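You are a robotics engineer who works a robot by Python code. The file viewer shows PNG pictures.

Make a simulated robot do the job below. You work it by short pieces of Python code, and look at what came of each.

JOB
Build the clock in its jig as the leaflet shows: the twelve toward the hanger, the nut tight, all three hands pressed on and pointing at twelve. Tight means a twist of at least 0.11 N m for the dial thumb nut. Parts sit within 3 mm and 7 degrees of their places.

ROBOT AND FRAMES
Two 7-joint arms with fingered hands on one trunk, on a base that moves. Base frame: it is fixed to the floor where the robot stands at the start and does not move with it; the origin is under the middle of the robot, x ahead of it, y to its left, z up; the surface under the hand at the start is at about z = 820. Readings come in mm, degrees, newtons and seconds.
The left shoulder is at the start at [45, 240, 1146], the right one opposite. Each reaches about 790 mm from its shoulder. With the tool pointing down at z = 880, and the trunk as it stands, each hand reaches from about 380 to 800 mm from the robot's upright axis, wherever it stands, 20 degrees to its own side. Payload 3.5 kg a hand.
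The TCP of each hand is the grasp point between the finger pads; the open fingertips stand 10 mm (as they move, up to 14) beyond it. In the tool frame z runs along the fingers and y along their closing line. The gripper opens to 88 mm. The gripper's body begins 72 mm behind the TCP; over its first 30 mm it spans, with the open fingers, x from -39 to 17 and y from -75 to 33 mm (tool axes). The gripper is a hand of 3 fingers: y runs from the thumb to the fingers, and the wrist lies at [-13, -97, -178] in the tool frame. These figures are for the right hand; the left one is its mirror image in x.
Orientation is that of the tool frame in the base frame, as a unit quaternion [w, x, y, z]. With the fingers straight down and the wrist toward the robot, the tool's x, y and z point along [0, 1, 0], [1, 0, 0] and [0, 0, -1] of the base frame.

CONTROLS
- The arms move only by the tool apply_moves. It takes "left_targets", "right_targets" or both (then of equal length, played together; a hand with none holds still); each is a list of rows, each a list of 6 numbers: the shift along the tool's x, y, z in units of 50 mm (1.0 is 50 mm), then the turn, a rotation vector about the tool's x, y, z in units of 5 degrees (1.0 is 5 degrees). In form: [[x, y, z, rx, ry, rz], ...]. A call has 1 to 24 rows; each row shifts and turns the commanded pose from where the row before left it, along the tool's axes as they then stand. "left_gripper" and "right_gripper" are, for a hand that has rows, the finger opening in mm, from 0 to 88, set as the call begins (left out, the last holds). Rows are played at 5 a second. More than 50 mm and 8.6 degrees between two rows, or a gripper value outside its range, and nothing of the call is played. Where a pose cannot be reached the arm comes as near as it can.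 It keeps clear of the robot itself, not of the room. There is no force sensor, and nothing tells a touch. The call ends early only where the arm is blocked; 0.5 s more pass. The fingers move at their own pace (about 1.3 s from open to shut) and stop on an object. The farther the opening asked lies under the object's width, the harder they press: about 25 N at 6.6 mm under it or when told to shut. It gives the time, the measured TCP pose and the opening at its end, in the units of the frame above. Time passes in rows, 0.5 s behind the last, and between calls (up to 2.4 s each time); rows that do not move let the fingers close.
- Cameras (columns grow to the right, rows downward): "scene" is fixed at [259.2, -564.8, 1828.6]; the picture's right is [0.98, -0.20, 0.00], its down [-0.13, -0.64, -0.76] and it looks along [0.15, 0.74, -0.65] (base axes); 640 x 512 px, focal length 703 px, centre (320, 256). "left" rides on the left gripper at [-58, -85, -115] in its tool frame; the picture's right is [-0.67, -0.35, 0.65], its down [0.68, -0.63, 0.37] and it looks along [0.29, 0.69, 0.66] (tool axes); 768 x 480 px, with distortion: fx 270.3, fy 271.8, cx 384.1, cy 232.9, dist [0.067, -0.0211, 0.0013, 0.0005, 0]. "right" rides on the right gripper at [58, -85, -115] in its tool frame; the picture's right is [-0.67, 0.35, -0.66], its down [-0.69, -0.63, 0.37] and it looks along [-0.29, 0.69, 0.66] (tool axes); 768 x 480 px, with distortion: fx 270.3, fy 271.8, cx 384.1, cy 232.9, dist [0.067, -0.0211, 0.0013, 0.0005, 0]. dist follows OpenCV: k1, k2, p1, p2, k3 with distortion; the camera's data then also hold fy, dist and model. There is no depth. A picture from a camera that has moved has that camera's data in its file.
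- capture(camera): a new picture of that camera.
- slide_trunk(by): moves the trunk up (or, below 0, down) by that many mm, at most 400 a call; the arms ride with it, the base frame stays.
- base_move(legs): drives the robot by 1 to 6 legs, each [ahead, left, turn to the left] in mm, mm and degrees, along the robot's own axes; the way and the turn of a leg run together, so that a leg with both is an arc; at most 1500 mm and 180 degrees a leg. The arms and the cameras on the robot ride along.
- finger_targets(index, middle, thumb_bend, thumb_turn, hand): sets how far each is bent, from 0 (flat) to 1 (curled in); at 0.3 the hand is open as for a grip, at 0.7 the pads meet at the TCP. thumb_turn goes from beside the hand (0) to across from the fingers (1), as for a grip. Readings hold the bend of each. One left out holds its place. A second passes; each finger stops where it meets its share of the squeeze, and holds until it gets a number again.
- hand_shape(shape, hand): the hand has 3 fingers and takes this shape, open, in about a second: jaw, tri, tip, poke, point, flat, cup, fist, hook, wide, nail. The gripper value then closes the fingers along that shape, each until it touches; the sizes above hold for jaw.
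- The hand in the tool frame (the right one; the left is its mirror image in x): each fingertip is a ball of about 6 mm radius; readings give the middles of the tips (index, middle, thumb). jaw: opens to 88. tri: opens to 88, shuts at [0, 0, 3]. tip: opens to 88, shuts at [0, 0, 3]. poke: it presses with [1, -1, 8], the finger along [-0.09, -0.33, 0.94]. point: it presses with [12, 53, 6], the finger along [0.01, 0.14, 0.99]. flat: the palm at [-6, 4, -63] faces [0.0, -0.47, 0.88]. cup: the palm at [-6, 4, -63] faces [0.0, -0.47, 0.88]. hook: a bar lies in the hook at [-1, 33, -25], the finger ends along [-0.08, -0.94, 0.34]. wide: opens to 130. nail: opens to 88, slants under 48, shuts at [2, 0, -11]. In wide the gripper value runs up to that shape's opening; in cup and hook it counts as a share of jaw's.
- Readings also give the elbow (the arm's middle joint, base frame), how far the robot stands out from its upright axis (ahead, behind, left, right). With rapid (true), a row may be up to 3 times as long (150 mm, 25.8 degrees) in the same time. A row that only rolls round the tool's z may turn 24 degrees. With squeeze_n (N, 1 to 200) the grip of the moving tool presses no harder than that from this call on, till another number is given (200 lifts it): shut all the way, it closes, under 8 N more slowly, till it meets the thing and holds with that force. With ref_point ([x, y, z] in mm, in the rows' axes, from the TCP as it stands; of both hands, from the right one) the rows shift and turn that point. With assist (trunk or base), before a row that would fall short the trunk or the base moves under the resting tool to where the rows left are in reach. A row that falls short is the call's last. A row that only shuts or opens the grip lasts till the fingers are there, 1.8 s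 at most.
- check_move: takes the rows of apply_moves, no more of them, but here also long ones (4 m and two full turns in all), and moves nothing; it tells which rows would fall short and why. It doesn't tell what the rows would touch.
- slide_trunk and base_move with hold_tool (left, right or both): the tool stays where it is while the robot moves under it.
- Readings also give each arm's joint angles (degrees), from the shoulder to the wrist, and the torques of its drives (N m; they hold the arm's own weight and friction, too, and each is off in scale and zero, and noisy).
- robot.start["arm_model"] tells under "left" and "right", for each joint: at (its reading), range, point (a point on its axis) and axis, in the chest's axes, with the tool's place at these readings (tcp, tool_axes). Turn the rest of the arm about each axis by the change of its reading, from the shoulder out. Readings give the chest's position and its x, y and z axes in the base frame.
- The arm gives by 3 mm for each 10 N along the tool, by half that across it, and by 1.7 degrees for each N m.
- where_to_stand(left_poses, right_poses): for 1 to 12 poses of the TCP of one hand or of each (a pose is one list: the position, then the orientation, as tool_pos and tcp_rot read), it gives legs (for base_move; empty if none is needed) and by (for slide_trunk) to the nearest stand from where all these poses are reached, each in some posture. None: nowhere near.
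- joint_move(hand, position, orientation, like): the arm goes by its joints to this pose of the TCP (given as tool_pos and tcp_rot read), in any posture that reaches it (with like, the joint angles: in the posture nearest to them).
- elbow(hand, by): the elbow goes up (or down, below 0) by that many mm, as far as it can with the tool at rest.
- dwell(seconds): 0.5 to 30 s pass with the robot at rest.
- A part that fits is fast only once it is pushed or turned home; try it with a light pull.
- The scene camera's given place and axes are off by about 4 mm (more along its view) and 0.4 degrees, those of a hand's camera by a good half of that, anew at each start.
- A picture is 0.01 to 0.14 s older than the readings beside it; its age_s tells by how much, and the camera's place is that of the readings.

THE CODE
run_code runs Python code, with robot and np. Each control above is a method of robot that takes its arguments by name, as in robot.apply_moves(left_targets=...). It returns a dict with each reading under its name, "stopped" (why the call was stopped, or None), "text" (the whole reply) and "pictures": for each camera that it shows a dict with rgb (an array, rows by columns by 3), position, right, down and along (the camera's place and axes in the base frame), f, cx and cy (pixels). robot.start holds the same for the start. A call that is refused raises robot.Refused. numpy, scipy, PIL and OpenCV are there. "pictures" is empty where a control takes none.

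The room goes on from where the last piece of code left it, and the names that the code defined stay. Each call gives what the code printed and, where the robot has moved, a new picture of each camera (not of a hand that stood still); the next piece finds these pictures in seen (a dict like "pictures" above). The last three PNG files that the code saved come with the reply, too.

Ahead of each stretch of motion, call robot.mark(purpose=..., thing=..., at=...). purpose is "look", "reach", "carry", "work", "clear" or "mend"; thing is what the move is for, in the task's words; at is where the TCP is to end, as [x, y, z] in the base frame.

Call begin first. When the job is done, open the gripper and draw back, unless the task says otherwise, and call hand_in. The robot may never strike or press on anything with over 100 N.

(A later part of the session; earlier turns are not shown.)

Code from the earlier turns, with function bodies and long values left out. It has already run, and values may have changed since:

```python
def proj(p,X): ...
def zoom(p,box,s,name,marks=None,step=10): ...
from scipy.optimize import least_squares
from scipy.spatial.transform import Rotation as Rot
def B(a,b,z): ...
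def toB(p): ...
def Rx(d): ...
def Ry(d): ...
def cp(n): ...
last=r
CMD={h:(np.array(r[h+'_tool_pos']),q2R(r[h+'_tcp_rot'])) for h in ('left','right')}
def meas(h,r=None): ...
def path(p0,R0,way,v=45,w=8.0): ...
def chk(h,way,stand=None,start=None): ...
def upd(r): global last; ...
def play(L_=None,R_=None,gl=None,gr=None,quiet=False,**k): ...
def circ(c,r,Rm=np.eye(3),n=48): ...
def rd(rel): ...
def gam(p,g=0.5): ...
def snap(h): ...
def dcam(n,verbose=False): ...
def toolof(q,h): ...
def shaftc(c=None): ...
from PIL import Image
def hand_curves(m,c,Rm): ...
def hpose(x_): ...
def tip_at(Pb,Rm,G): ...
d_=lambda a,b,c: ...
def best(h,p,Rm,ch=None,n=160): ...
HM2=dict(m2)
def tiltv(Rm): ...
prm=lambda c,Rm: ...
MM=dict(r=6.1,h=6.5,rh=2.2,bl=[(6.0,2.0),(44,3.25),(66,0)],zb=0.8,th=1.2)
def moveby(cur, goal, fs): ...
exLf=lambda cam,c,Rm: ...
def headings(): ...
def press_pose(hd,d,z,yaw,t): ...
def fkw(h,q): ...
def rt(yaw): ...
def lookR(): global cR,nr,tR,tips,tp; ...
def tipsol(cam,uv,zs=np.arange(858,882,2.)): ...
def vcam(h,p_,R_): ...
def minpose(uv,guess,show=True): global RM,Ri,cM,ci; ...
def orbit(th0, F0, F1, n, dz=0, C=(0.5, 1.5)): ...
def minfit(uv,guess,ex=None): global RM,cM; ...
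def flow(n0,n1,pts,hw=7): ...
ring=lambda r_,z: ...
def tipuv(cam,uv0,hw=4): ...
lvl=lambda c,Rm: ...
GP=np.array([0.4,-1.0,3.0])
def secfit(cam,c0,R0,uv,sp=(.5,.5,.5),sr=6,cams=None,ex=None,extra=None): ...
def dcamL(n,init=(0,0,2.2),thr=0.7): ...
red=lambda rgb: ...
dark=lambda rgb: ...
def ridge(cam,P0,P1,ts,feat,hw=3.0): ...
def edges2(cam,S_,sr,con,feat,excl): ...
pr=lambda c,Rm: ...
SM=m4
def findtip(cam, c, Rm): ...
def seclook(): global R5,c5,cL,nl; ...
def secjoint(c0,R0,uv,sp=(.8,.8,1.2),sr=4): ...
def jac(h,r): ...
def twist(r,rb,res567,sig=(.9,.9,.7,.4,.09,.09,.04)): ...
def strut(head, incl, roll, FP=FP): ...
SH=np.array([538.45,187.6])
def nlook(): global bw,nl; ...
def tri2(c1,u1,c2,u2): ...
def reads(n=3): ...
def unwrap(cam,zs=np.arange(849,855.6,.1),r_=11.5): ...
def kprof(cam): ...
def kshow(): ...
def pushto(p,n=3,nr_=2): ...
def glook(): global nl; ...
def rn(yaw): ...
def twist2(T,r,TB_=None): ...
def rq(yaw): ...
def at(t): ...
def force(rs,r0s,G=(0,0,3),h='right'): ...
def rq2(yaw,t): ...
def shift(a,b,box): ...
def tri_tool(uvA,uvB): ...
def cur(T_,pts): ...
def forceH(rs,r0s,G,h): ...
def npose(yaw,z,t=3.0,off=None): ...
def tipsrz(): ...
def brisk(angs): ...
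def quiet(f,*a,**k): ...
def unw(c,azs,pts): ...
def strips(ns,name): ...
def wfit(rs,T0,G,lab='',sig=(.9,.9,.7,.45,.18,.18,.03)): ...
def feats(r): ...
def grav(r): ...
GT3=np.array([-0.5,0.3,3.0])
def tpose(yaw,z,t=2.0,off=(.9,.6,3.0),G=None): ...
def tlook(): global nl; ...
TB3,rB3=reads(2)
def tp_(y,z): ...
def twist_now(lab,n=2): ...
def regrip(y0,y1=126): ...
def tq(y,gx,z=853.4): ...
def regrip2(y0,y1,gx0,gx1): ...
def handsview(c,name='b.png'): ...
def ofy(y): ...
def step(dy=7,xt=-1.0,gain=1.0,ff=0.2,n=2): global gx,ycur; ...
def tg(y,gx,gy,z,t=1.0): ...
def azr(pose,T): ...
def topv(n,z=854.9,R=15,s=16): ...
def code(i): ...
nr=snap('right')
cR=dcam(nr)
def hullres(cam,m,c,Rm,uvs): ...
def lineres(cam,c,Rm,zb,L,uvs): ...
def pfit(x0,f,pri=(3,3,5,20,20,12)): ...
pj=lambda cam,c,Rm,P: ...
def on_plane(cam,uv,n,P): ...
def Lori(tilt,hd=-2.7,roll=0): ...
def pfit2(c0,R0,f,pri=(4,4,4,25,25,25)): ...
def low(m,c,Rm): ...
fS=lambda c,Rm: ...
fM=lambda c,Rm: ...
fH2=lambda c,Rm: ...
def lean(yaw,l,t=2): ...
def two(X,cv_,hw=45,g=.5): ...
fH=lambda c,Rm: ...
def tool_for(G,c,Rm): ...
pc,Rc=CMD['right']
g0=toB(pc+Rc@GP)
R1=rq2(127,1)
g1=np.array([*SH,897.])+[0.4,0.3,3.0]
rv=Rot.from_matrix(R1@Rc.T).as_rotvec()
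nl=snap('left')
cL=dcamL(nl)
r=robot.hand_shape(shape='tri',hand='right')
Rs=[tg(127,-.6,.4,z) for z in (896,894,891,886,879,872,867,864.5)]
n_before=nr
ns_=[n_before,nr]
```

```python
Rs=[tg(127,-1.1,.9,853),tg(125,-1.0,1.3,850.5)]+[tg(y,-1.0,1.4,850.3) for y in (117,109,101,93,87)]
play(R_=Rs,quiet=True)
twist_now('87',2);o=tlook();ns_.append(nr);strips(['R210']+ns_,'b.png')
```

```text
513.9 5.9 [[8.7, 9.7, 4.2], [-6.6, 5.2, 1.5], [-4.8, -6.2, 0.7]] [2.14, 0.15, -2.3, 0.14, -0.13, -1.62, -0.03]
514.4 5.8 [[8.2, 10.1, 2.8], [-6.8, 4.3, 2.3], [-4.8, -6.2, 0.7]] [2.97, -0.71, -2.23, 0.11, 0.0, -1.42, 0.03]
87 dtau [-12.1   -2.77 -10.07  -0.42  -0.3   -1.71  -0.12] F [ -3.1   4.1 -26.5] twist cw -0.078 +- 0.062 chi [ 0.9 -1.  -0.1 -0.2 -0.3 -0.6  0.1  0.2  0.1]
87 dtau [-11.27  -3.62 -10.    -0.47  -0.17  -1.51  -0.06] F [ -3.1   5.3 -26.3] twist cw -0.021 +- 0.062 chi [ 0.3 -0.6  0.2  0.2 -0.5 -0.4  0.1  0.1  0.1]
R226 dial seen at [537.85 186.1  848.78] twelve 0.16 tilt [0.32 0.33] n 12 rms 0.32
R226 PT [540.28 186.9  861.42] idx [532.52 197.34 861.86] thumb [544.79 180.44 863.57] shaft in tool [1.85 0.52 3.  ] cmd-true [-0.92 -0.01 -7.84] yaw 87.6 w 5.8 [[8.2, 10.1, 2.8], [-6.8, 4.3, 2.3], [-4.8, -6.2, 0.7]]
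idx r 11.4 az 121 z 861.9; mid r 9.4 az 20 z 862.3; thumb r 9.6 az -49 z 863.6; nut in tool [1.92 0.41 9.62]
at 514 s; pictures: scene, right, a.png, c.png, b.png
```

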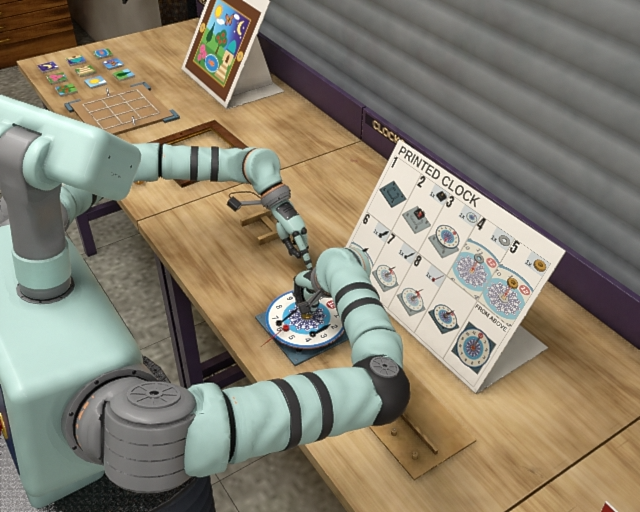

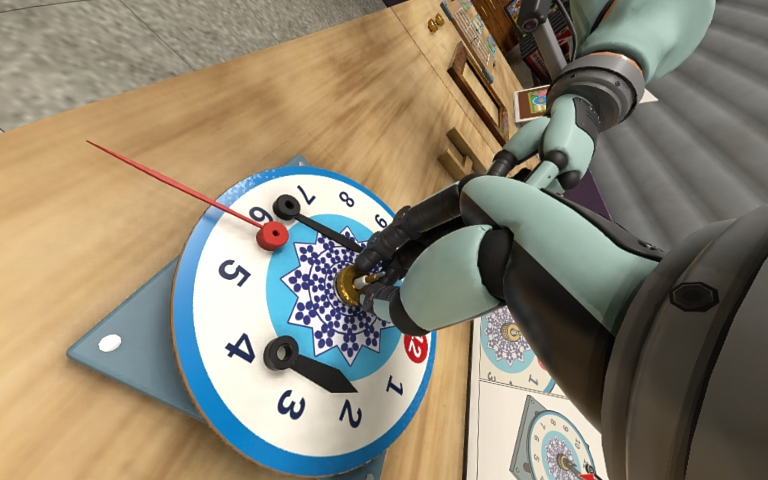

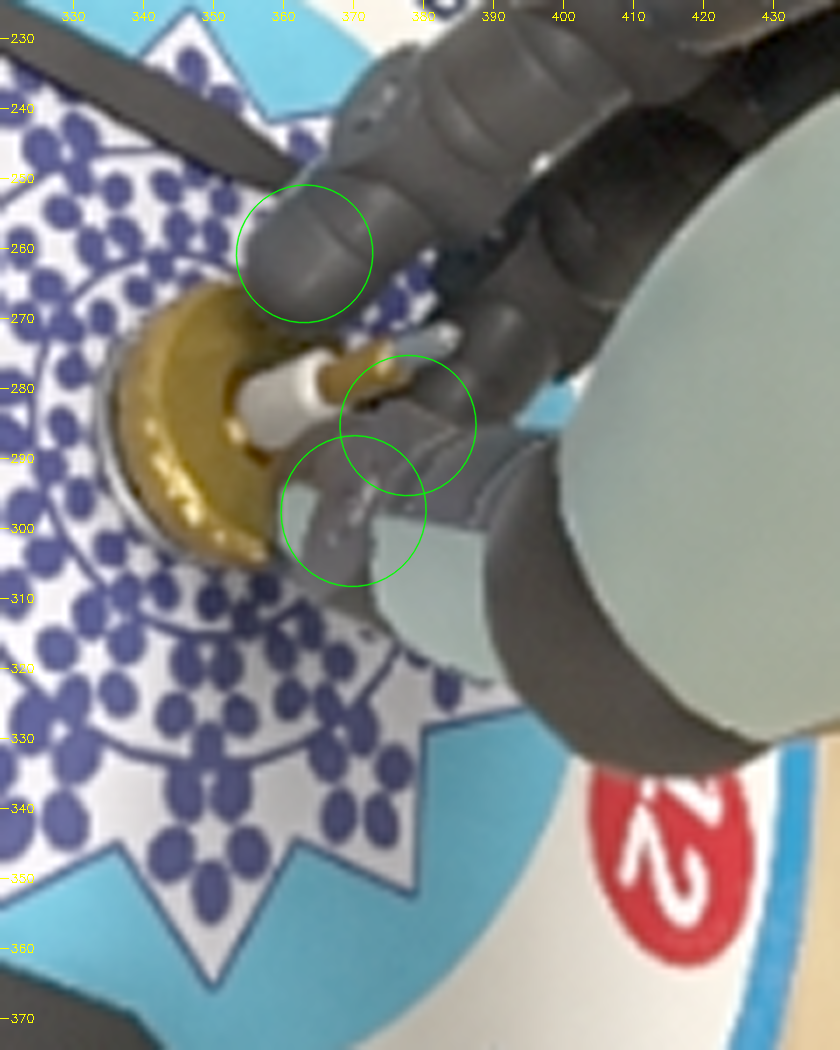

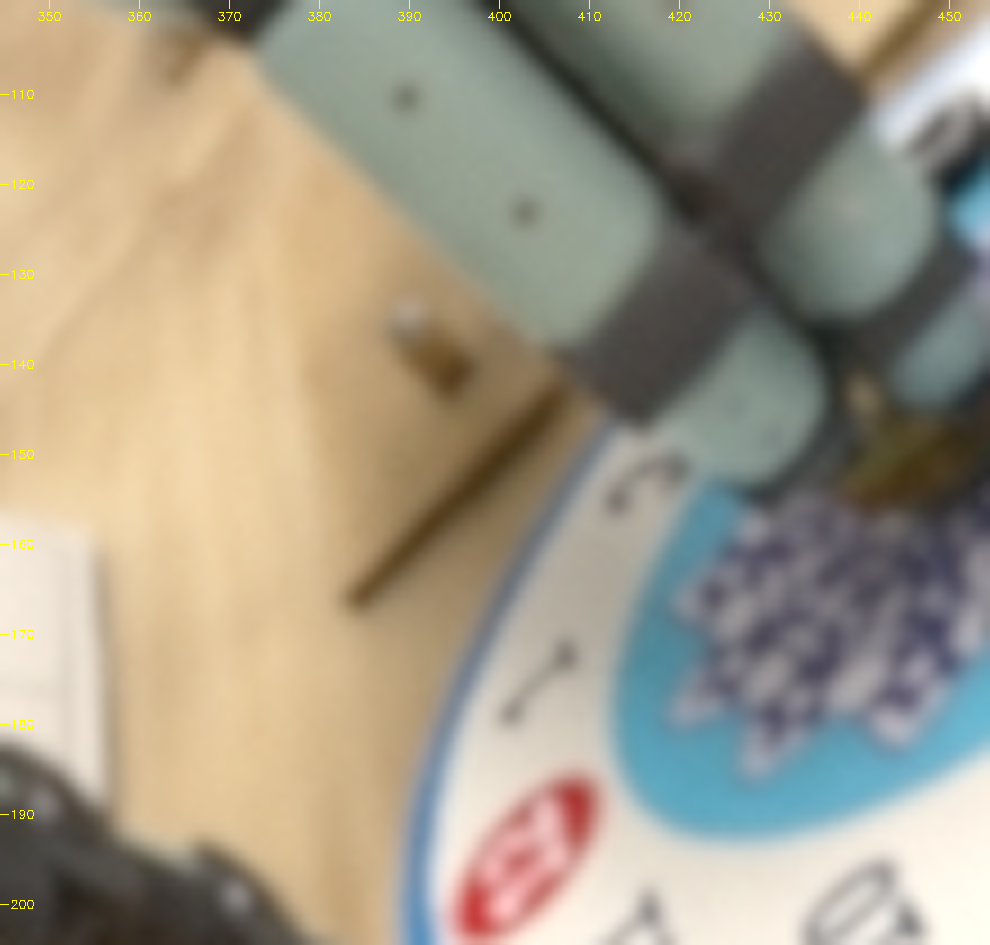

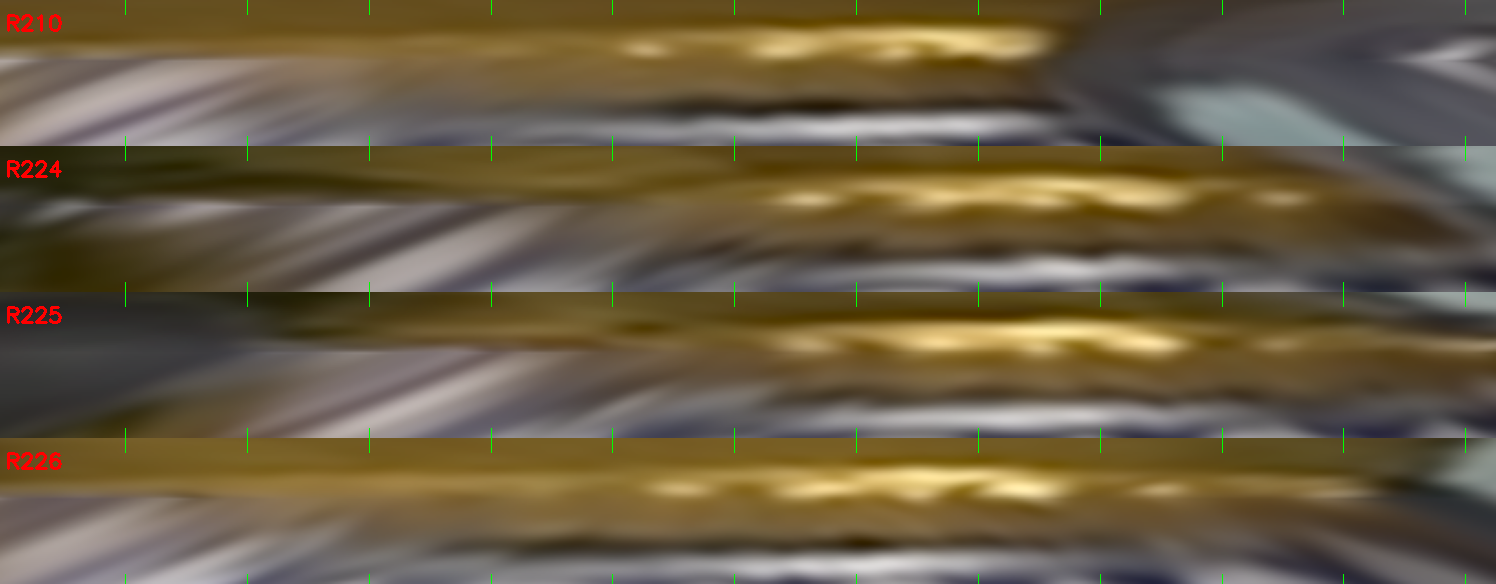

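```python
GLn=np.array([0,-.3,0.0])
def sidep(yaw,l=-65,z=856.0,off=(0.3,0.3,3.0),t=0,G=None): return tip_at(np.array([SH[0],SH[1],z])+np.array(off),rd(yaw)@Ry(l)@Rx(-t),GLn if G is None else G)
for l in (-55,-65):
  for yw in (135,120,105,90,75,60):
    p_,R_=sidep(yw,l);print(l,yw,'cam',toB(p_+R_@[58,-85,-115]).round(),'wrist',toB(p_+R_@[-13,-97,-178]).round(),best('right',p_,R_))
print(last['right_joint angles'])
c_=dcam('R223');print('bench edge',[toB(on_plane(c_,uv,np.array([0,0,1.]),B(0,0,820.4))).round(0) for uv in ((10,96),(200,129),(400,165))])
```

```text
-55 135 cam [509.  38. 877.] wrist [509.  22. 972.] 51 [55, 31, -56, 93, 103, -44, -97] ez973           | 51 [54, 30, -54, 93, -103, 47, 59] ez965
-55 120 cam [471.  51. 877.] wrist [467.  35. 972.] 43 [52, 31, -58, 101, 67, -38, -61] ez961           | 31 [54, 32, -60, 102, -133, 36, 101] ez967
-55 105 cam [438.  73. 877.] wrist [430.  59. 972.] 38 [40, 19, -47, 106, 42, -55, -42] ez900           | 20 [109, 24, -127, 106, 143, 48, -118] ez1202
-55 90 cam [411. 103. 877.] wrist [400.  91. 972.] 37 [39, 14, -50, 107, 22, -65, -19] ez889           |  4 [104, 22, -118, 108, 160, 63, -138] ez1172
-55 75 cam [394. 139. 877.] wrist [380. 130. 972.] 39 [57, 18, -70, 105, 18, -83, 27] ez953            | 20 [35, 5, -50, 104, 144, 77, 132] ez876
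-55 60 cam [386. 178. 877.] wrist [371. 173. 972.] 37 [83, 14, -93, 99, 40, -103, 71] ez1058           | 24 [47, 4, -60, 98, 130, 97, 148] ez906
-65 135 cam [508.  37. 855.] wrist [497.   9. 946.] 50 [48, 29, -51, 94, 104, -40, -112] ez943          | 50 [46, 28, -49, 94, -100, 43, 46] ez934
-65 120 cam [470.  50. 855.] wrist [452.  26. 946.] 42 [46, 29, -55, 102, 60, -30, -72] ez934           | 38 [89, 36, -109, 103, 123, 28, -125] ez1119
-65 105 cam [436.  73. 855.] wrist [413.  54. 946.] 37 [35, 19, -48, 107, 30, -44, -48] ez886           | 24 [92, 31, -111, 107, 140, 51, -145] ez1122
-65 90 cam [410. 103. 855.] wrist [383.  91. 946.] 37 [35, 14, -53, 107, 7, -56, -20] ez879            | 17 [94, 23, -113, 108, 147, 74, -153] ez1123
-65 75 cam [392. 139. 855.] wrist [363. 135. 946.] 40 [58, 18, -77, 104, 7, -85, 31] ez955             | 30 [36, 7, -56, 103, 134, 72, 139] ez876
-65 60 cam [385. 179. 855.] wrist [355. 182. 946.] 34 [73, 11, -88, 96, 27, -110, 62] ez1008           | 25 [43, 2, -62, 96, 119, 93, 147] ez895
[79.4, 28.5, -73.3, 82.1, 105.7, -55.7, -9.7]
R223 dial seen at [538.35 185.24 848.32] twelve 0.81 tilt [0.52 0.14] n 14 rms 0.19
bench edge [array([391.,  75., 820.]), array([393., 156., 820.]), array([397., 386., 820.])]
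at 514 s; pictures: none, as the robot has not moved
```

```python
robot.mark(purpose="reach",thing="dial thumb nut",at=[float(v) for v in sidep(122)[0]])
play(R_=[tg(87,-.8,1,856),tg(87,-.5,.5,862),tg(87,0,.3,867),tg(88,0,.3,877),tg(91,0,.3,888),tg(95,0,.3,896)],gr=16,quiet=True)
r=robot.hand_shape(shape='tip',hand='right');upd(r)
Rs=path(*CMD['right'],[sidep(122,z=893)],v=20,w=8.2)+[sidep(122,z=z) for z in (887,878,869,863,860.5)]
chk('right',Rs)
play(R_=Rs,gr=36)
nr=snap('right');nl=snap('left');cL=dcamL(nl)
Image.fromarray(zoom(gam(cL,.6),(380,50,560,200),7,None)).save('b.png')
Image.fromarray(zoom(gam(cp(nr),.6),(250,170,480,400),5,None)).save('a.png')
```

```text
every row is in reach
right fingertips at the last pose, as now bent (base frame): [[390.0, 406.0, 861.0], [412.0, 349.0, 884.0], [469.0, 350.0, 861.0]]
t 520.2 chest [23.1, 127.4, 1148.9]
right [427.9 377.1 862.8] B [538.66 187.47 862.8 ] err [ 0.33 -0.61 -0.7 ] rot err [ 0.18  0.21 -0.17] w 35.0 
   q [56.9, 36.8, -69.7, 102.3, 49.7, -16.2, -57.3] el [424.1, -96.1, 992.9] tips [[0.3, 24.1, 2.4], [-7.7, -3.5, -39.9], [0.3, -24.0, 3.6]]
L181 dial at [538.25 185.33 848.71] [ 0.04 -0.1  -0.01] n 9 rms 0.15
at 520 s; pictures: scene, right, b.png, a.png
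```

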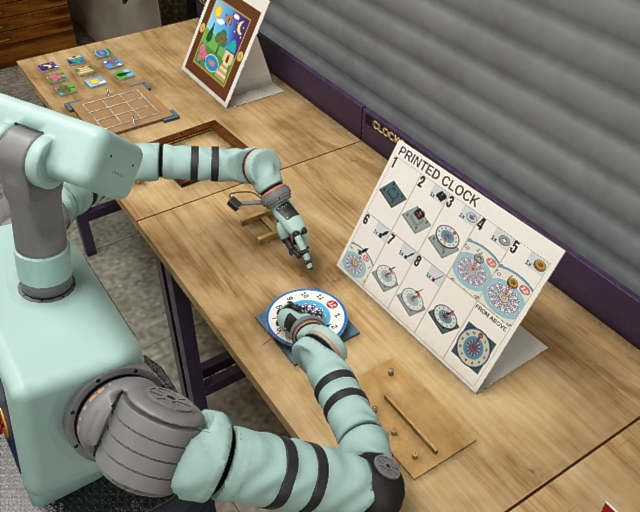

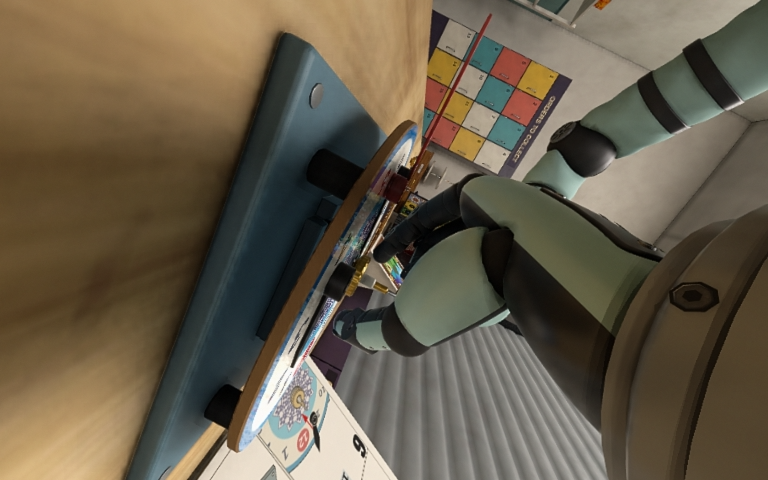

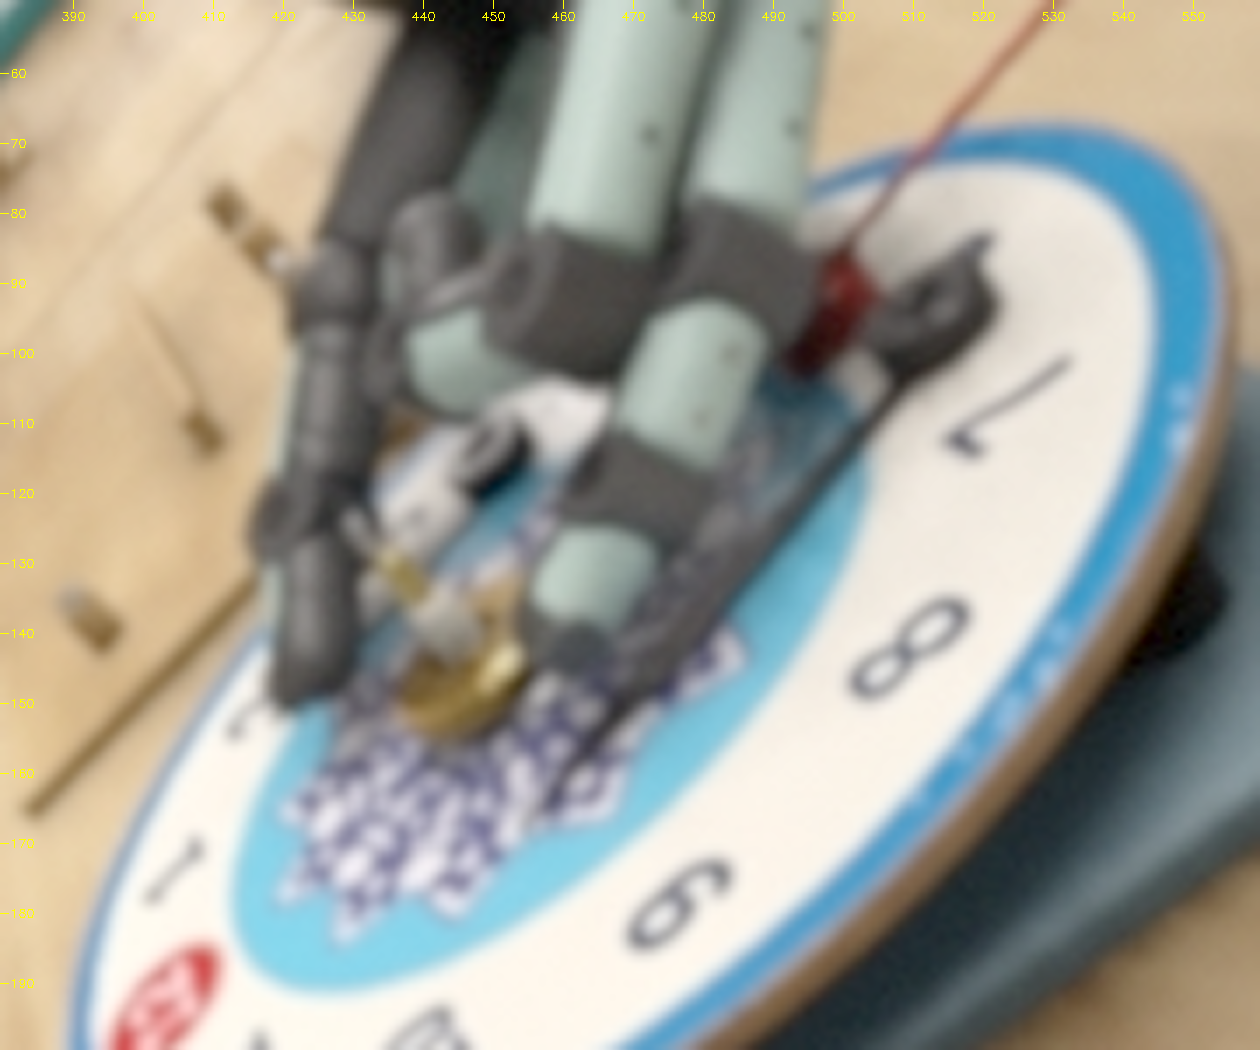

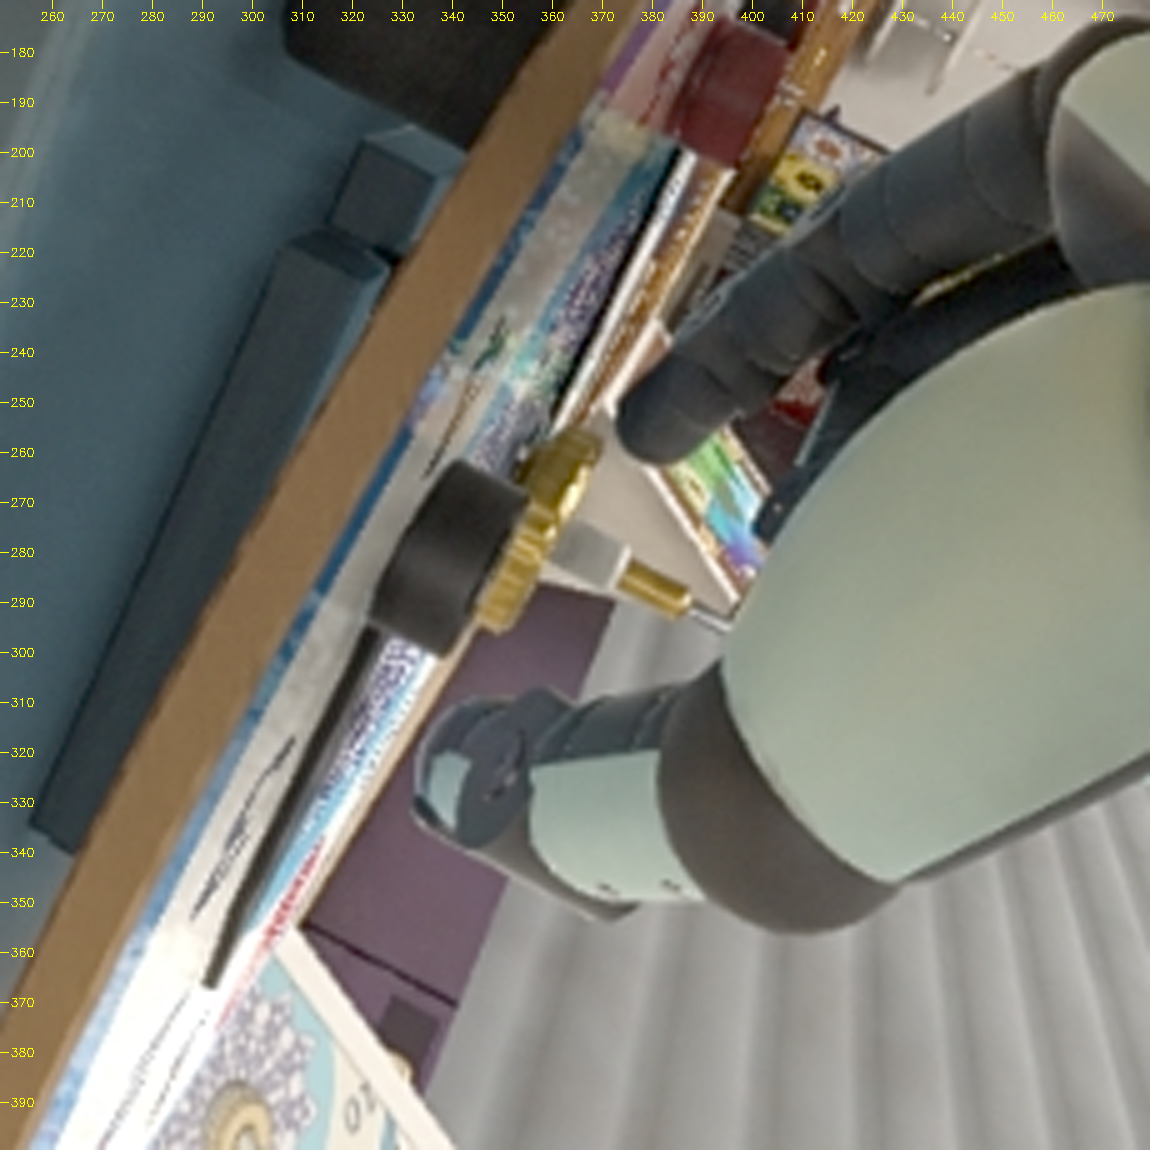

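```python
c223=quiet(dcam,'R223');c226=quiet(dcam,'R226')
def flatfit(m,obs,x0,flip=False):
    # a hand lying flat on the dial: centre and heading from (cam,top-centre px,tip px or None)
    def pose(x): return hpose([x[0],x[1],847.5+(m['h'] if flip else 0),x[2],0,180 if flip else 0])
    def res(x):
        c,Rm=pose(x);o=[]
        for cam,uv,tip in obs:
            o+=list(pj(cam,c,Rm,[0,0,0 if flip else m['h']])-uv)
            if tip is not None:o+=list((pj(cam,c,Rm,[m['bl'][2][0],0,m['zb']])-tip)*.5)
        return np.array(o)
    s=least_squares(res,x0);print(s.x.round(2),s.fun.round(1));return pose(s.x)
cH_,RH_=flatfit(HM2,[(c223,(235.7,299.3),(263,386.5))],[522,137,8])
cM_,RM_=flatfit(MM,[(c223,(312.7,222.5),None),(cL,(511.8,93),(457,166))],[482,196,20])
cS_,RS_=flatfit(SM,[(c223,(290.3,230.3),(235,138.5))],[487,179,-165],flip=True)
def sidecam(n,pts):
    p=cp(n)
    def mk(x):
        q=dict(p);q['position']=p['position']+d_(*x[:3]);return q
    s=least_squares(lambda x:np.r_[np.concatenate([(proj(mk(x),X)[0]-uv)/sg for X,uv,sg in pts]),(x-[0,1,-2.5])/np.array([1.5,1.5,1.5])],np.zeros(3));print('shift',s.x.round(2),s.fun.round(1));return mk(s.x)
cR=sidecam(nr,[(B(*SH,863.2),(373.7,283),.6),(B(*SH,870.7),(386.5,290.3),.6),(cH_+[0,0,3.5],(339.3,281),1.0),(cS_-[0,0,4.2],(396.3,188),1.0)])
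tp,tR=toolof(cR,'right');tips=np.array(last['right_fingertips'])@tR.T+tp
print('cmd-true',toB(CMD['right'][0]-tp),'tips',[toB(t).round(1) for t in tips],'nut in tool',tR.T@(B(*SH,854.8)-tp))
cvs=shaftc(SH)+[circ(B(*SH,854.9),11.5),circ(B(*SH,849),11.5),circ(B(*SH,847.5),80)]+hand_curves(HM2,cH_,RH_)[:3]+hand_curves(SM,cS_,RS_)[:3]
two(B(*SH,856),cvs,hw=75)
```

```text
[522.1  139.3    6.51] [ 0.   0.1 -0.1 -0.1]
[482.77 198.92  19.37] [ 0.7 -0.5 -1.2 -1.6 -0.4  1.3]
[ 488.53  178.74 -166.02] [ 0.3  0.7 -0.  -1.6]
shift [ 2.23  3.04 -1.66] [-0.1 -0.2 -0.6 -1.3  1.1  1.3 -0.5  0.8  1.5  1.4  0.6]
cmd-true [-1.83 -1.72  2.47] tips [array([529.4, 211.4, 859.9]), array([514.5, 169.3, 884.9]), array([555.8, 171.2, 859.1])] nut in tool [ 6.85 -0.92  0.03]
at 520 s; pictures: a.png, b.png
```

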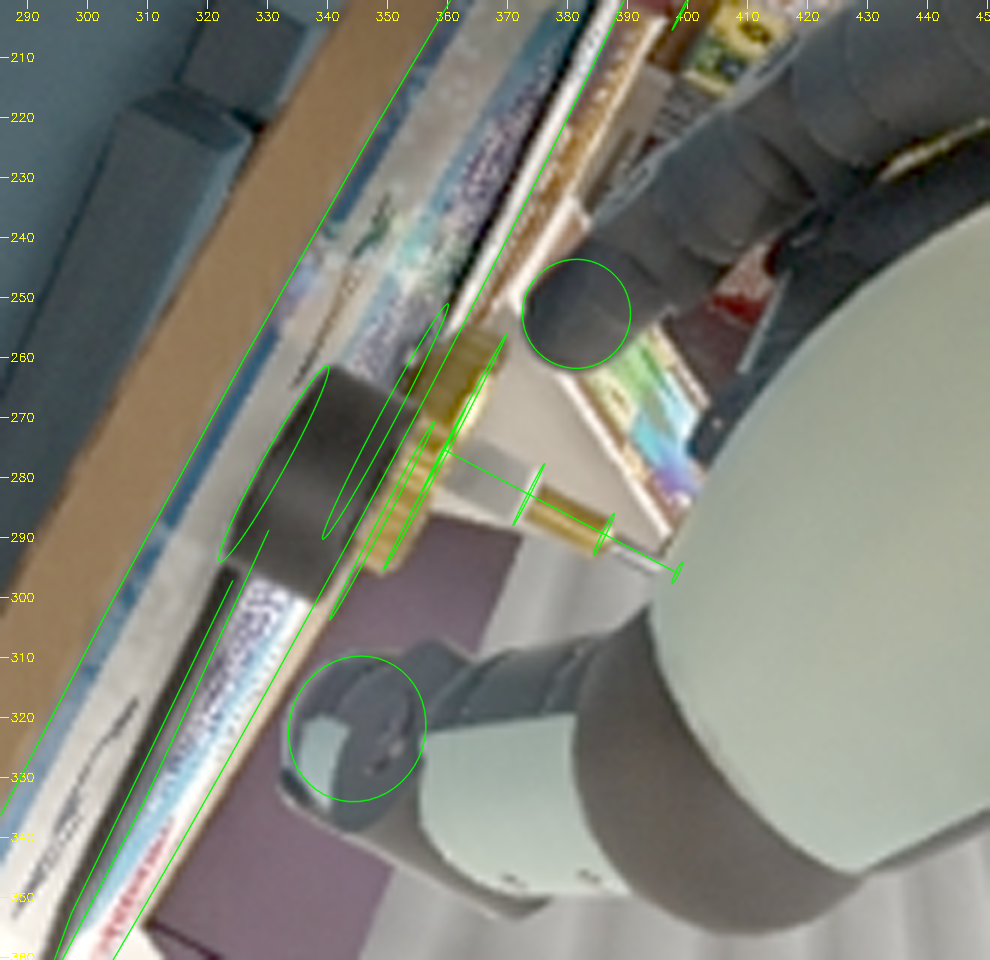

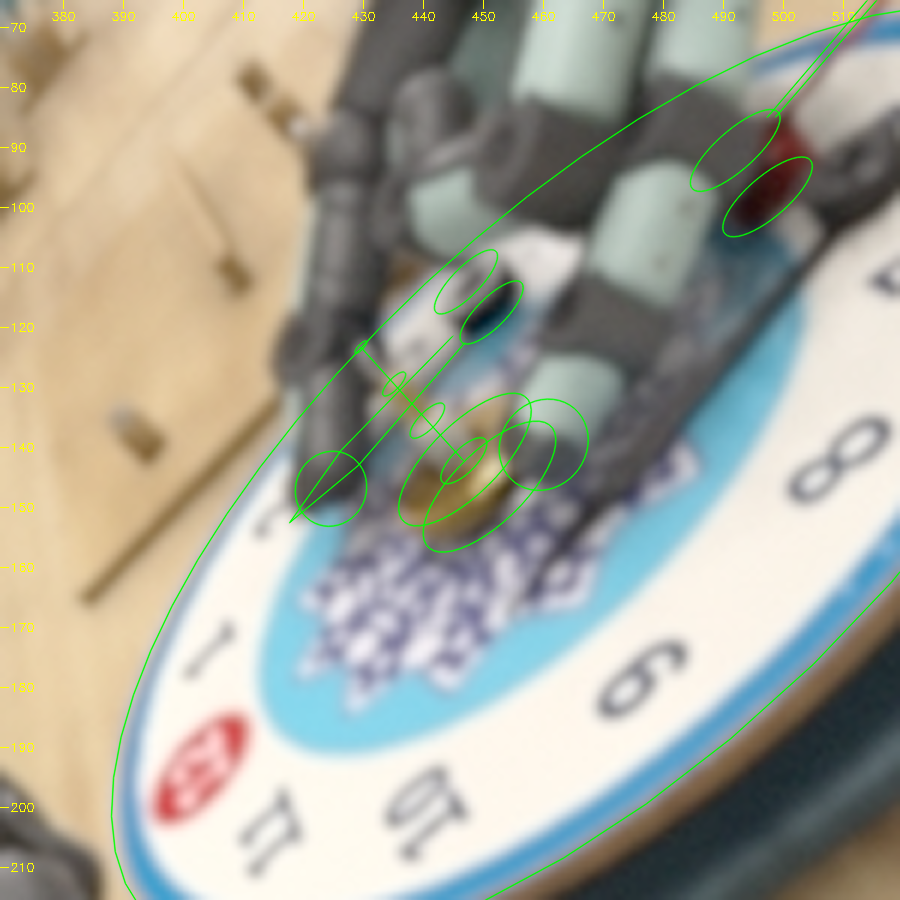

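```python
rF=last
OFS=np.array([-0.3,-0.2,2.5])
play(R_=[sidep(122,z=z,off=OFS) for z in (859,857,855.7)],quiet=True)
wfit([last],np.array(rF['right_joint torques']),GLn,'lowered')
def slook(extra=[]):
    global nr,nl,cL,cR,tp,tR,tips
    nr=snap('right');nl=snap('left');cL=quiet(dcamL,nl);p=cp(nr);q=dict(p);q['position']=p['position']+d_(0.6,1.2,-1.7);cR=q
    tp,tR=toolof(cR,'right');tips=np.array(last['right_fingertips'])@tR.T+tp
    print(nr,nl,'tips',[toB(tips[k]).round(1) for k in (0,2)],last['right_fingertips'],last['right_bend'],last['right_gripper_width'],'err',toB(meas('right')[0]-CMD['right'][0]))
    Image.fromarray(zoom(gam(cR,.55),(320,235,415,330),11,None)).save('a.png')
    Image.fromarray(zoom(gam(cL,.6),(405,105,495,185),11,None)).save('b.png')
slook()
```

```text
lowered dtau [-0.29 -1.15 -0.45 -0.23  0.06  0.03  0.06] F [ 1.2  3.8 -2.1] twist cw 0.129 +- 0.197 chi [ 0.2 -0.   0.   0.1  0.  -0.2  0.   0.   0. ]
R228 L182 tips [array([529.4, 209.3, 853.8]), array([555.8, 169.1, 853. ])] [[0.3, 24.1, 2.4], [-7.7, -3.5, -39.9], [0.3, -24.0, 3.6]] [0.53, 0.93, 0.55, 1.0] 35.0 err [ 0.33 -1.56 -0.7 ]
at 521 s; pictures: scene, right, a.png, b.png
```

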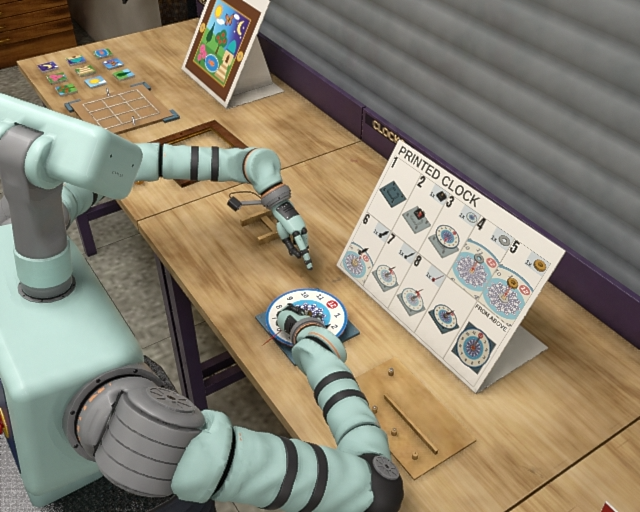

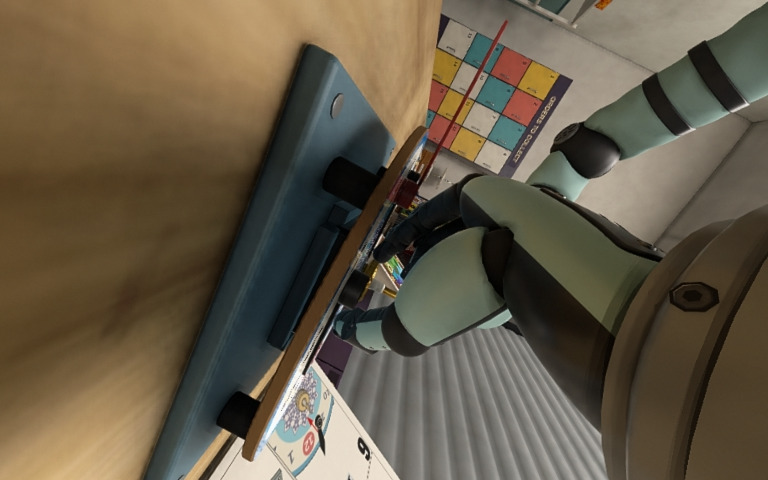

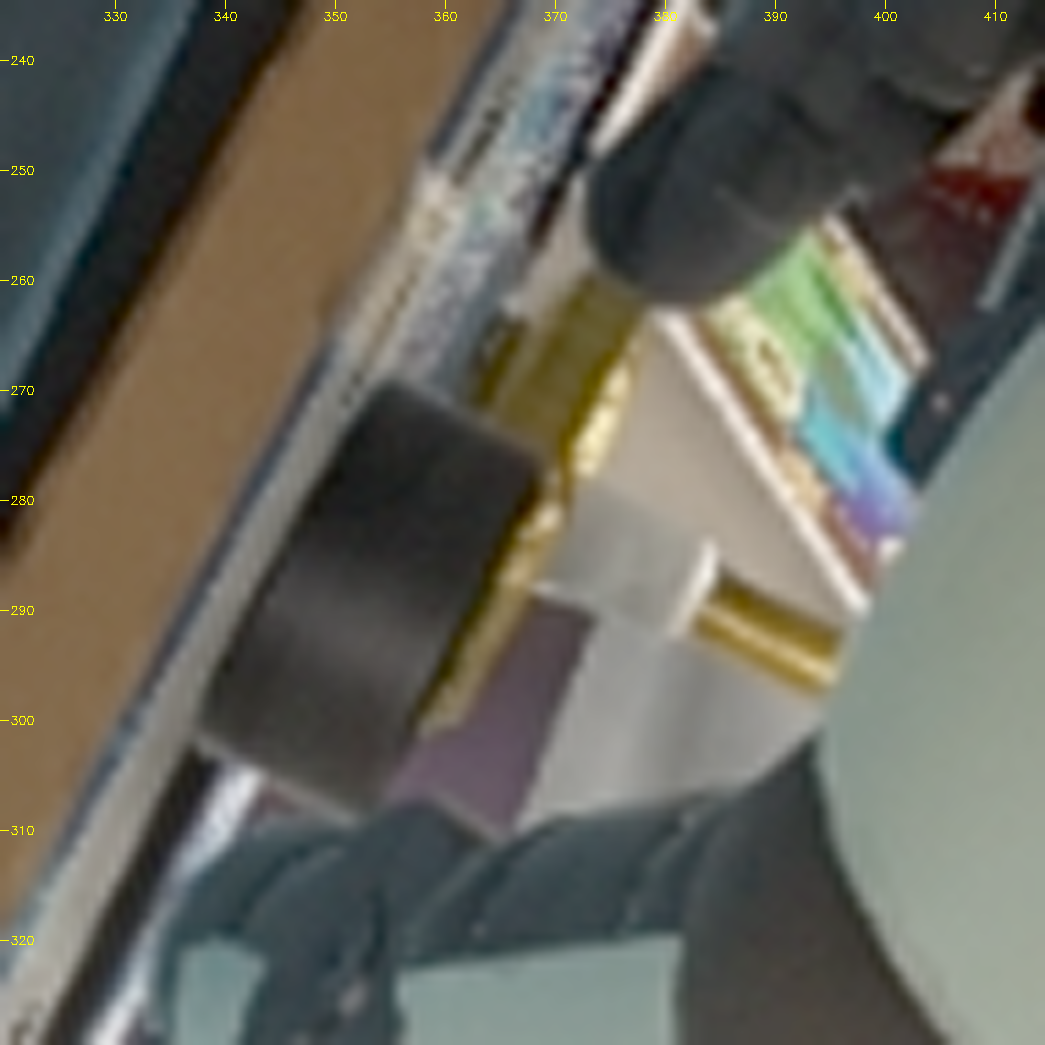

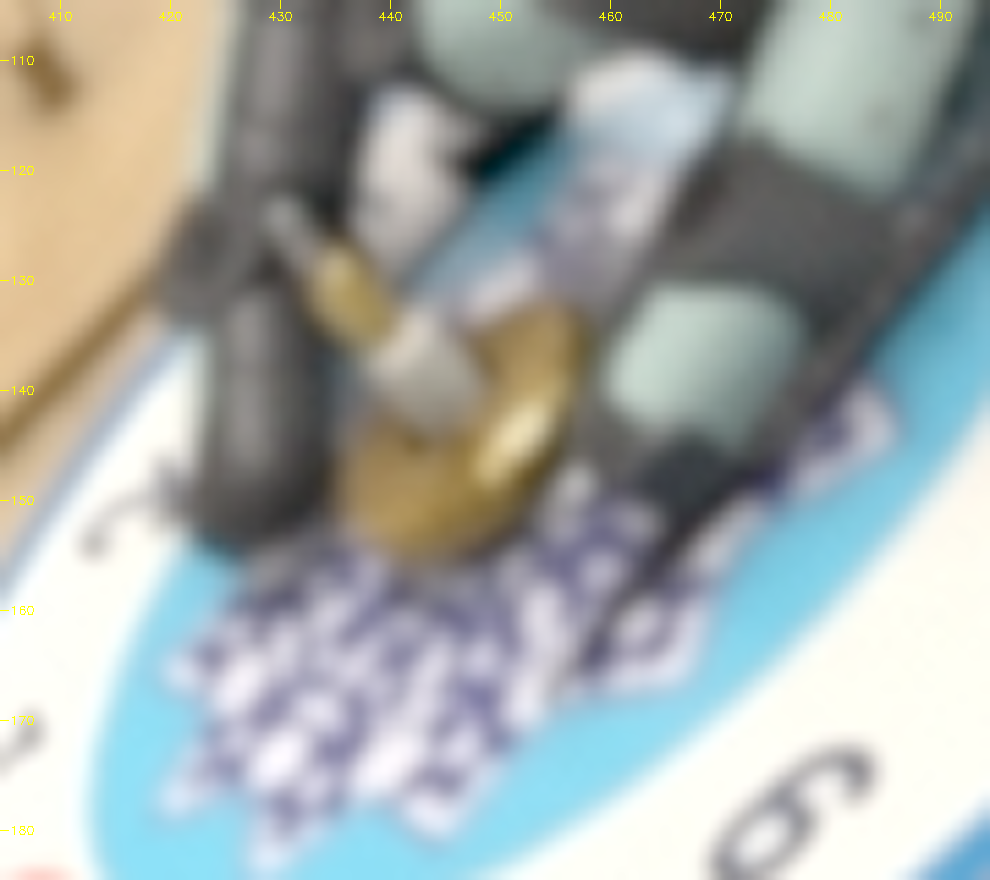

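```python
def sidep2(yaw,z=855.9,l=-65,gam_=2.5,along=0,lat=0,off=None):
    a=d_(np.cos(np.radians(yaw-90)),np.sin(np.radians(yaw-90)),0);R_=Rot.from_rotvec(-a*np.radians(gam_)).as_matrix()@rd(yaw)@Ry(l)
    P_=B(SH[0],SH[1],z)+d_(*(OFS if off is None else off))+a*along+np.cross([0,0,1.],a)*lat
    return P_-R_@GLn,R_
p_,R_=sidep2(122);print('y',toB(R_[:,1]))
robot.mark(purpose="work",thing="dial thumb nut",at=[float(v) for v in sidep2(90)[0]])
rF=last
play(R_=[sidep2(122,856.0,lat=.5),sidep2(122,855.6,lat=.5),sidep2(122,855.5,lat=.5),sidep2(122,855.5,lat=.5)],gr=10,squeeze_n=25,quiet=True)
wfit([last],np.array(rF['right_joint torques']),GLn,'closed');slook()
```

```text
y [-0.53  0.85 -0.04]
closed dtau [-4.17  2.26 -4.86 -0.14  0.53 -1.24  0.14] F [-7.6 -8.9 -5.2] twist cw -0.471 +- 0.183 chi [-0.7 -0.   0.3 -0.2  0.2  0.3 -0.1 -0.1 -0. ]
R229 L183 tips [array([538.2, 198.2, 852. ]), array([545.8, 187.1, 859.5])] [[2.4, 8.1, 2.1], [-7.9, -2.3, -42.9], [-4.2, -5.6, -0.3]] [0.7, 0.96, 0.66, 1.0] 12.6 err [2.14 1.28 0.61]
at 523 s; pictures: scene, right, a.png, b.png
```

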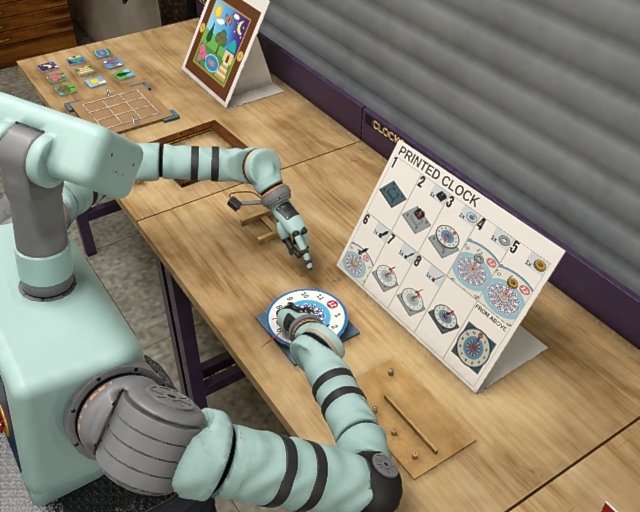

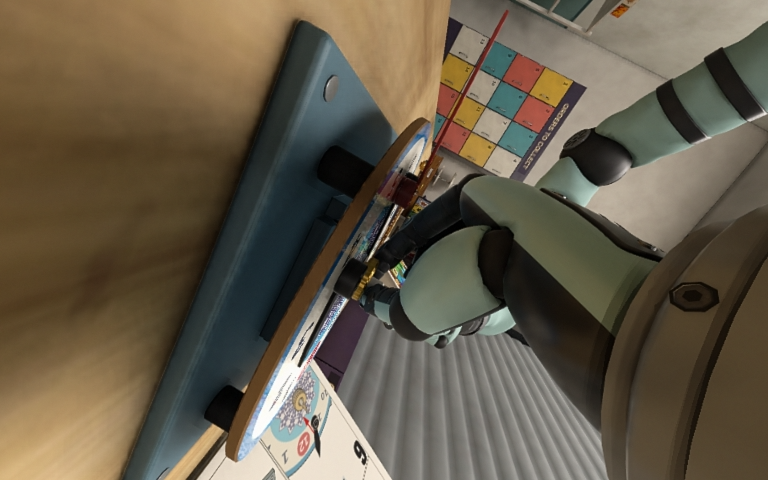

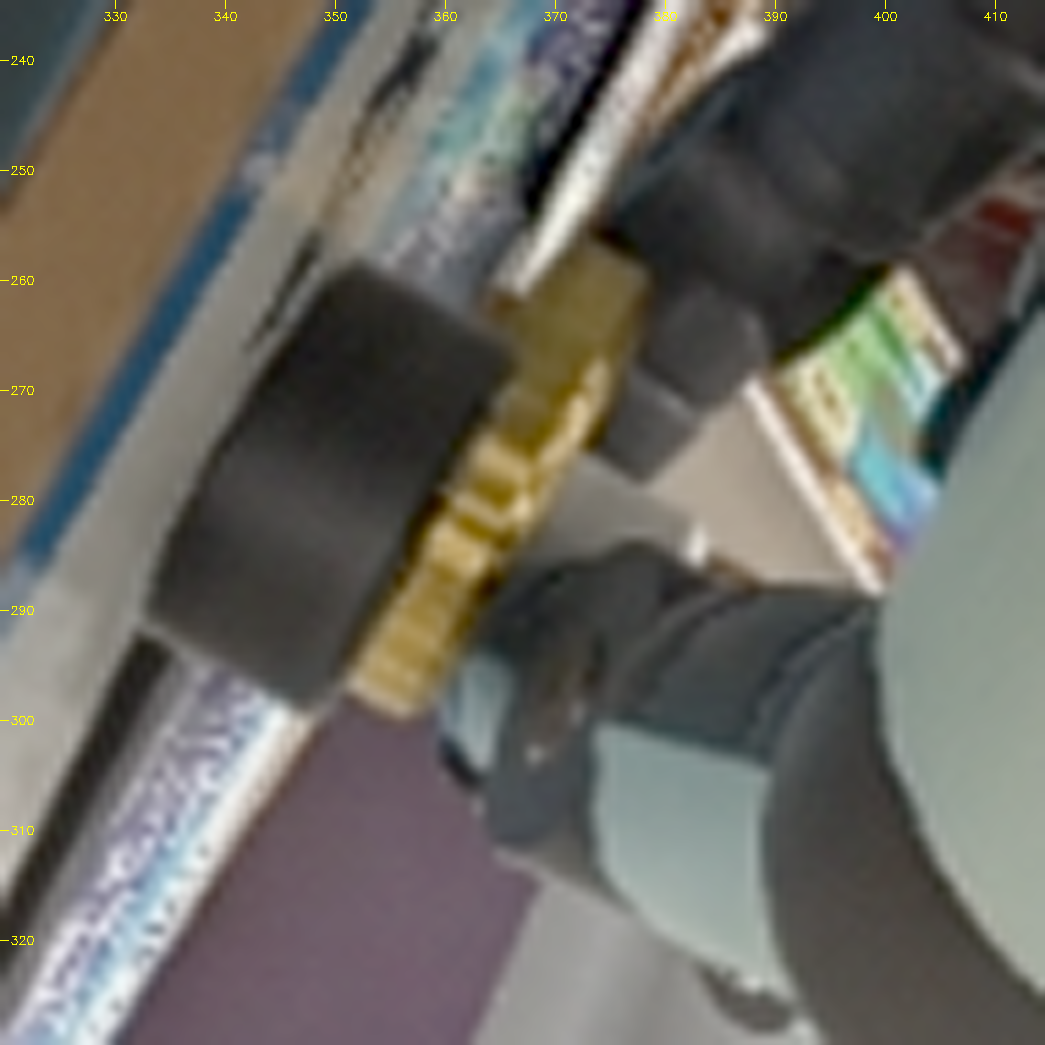

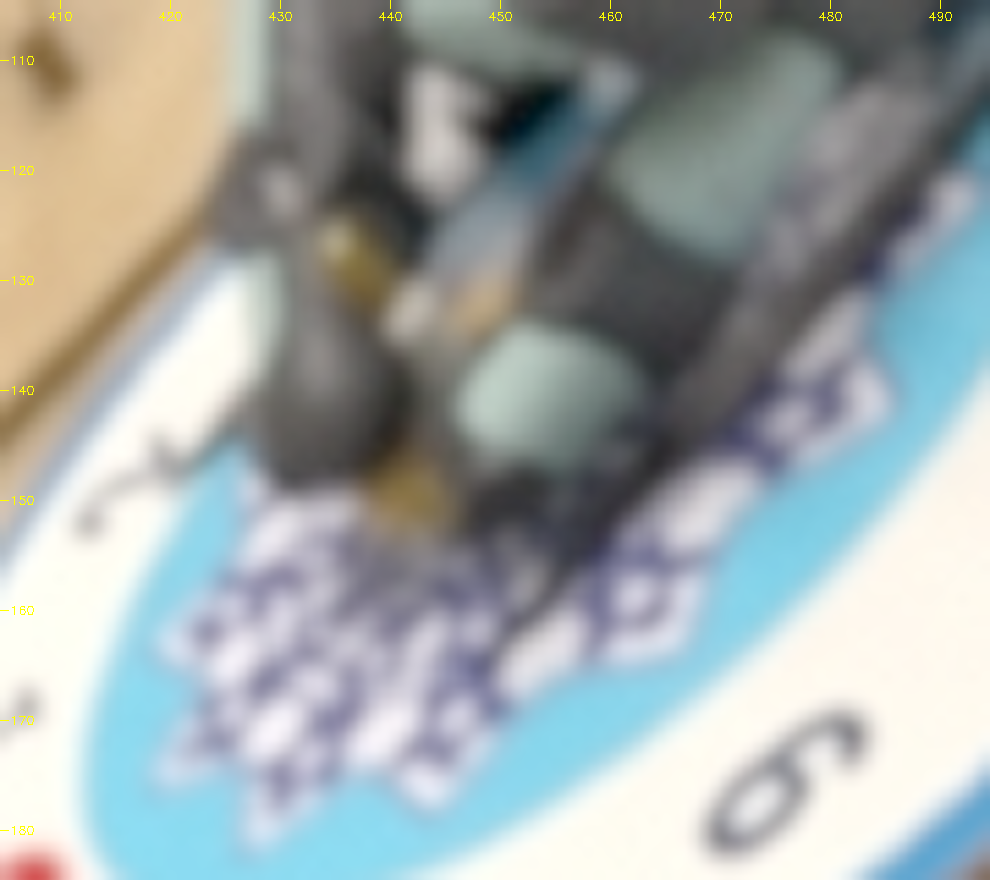

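```python
import inspect
import os
print(os.getcwd())
slook()
sc=robot.capture(camera='scene')['pictures']['scene']
Image.fromarray(np.hstack([gam(cR,.6)['rgb'] if isinstance(gam(cR,.6),dict) else gam(cR,.6), gam(cL,.7)['rgb'] if isinstance(gam(cL,.7),dict) else gam(cL,.7)])).save('c.png')
```

```text
/workdir/runs/start0
R230 L184 tips [array([537.2, 198.3, 851.5]), array([544.9, 187.3, 859. ])] [[2.4, 8.1, 2.1], [-7.9, -2.3, -42.9], [-4.2, -5.6, -0.3]] [0.7, 0.96, 0.66, 1.0] 12.6 err [2.14 1.28 0.61]
at 523 s; pictures: a.png, b.png, c.png
```

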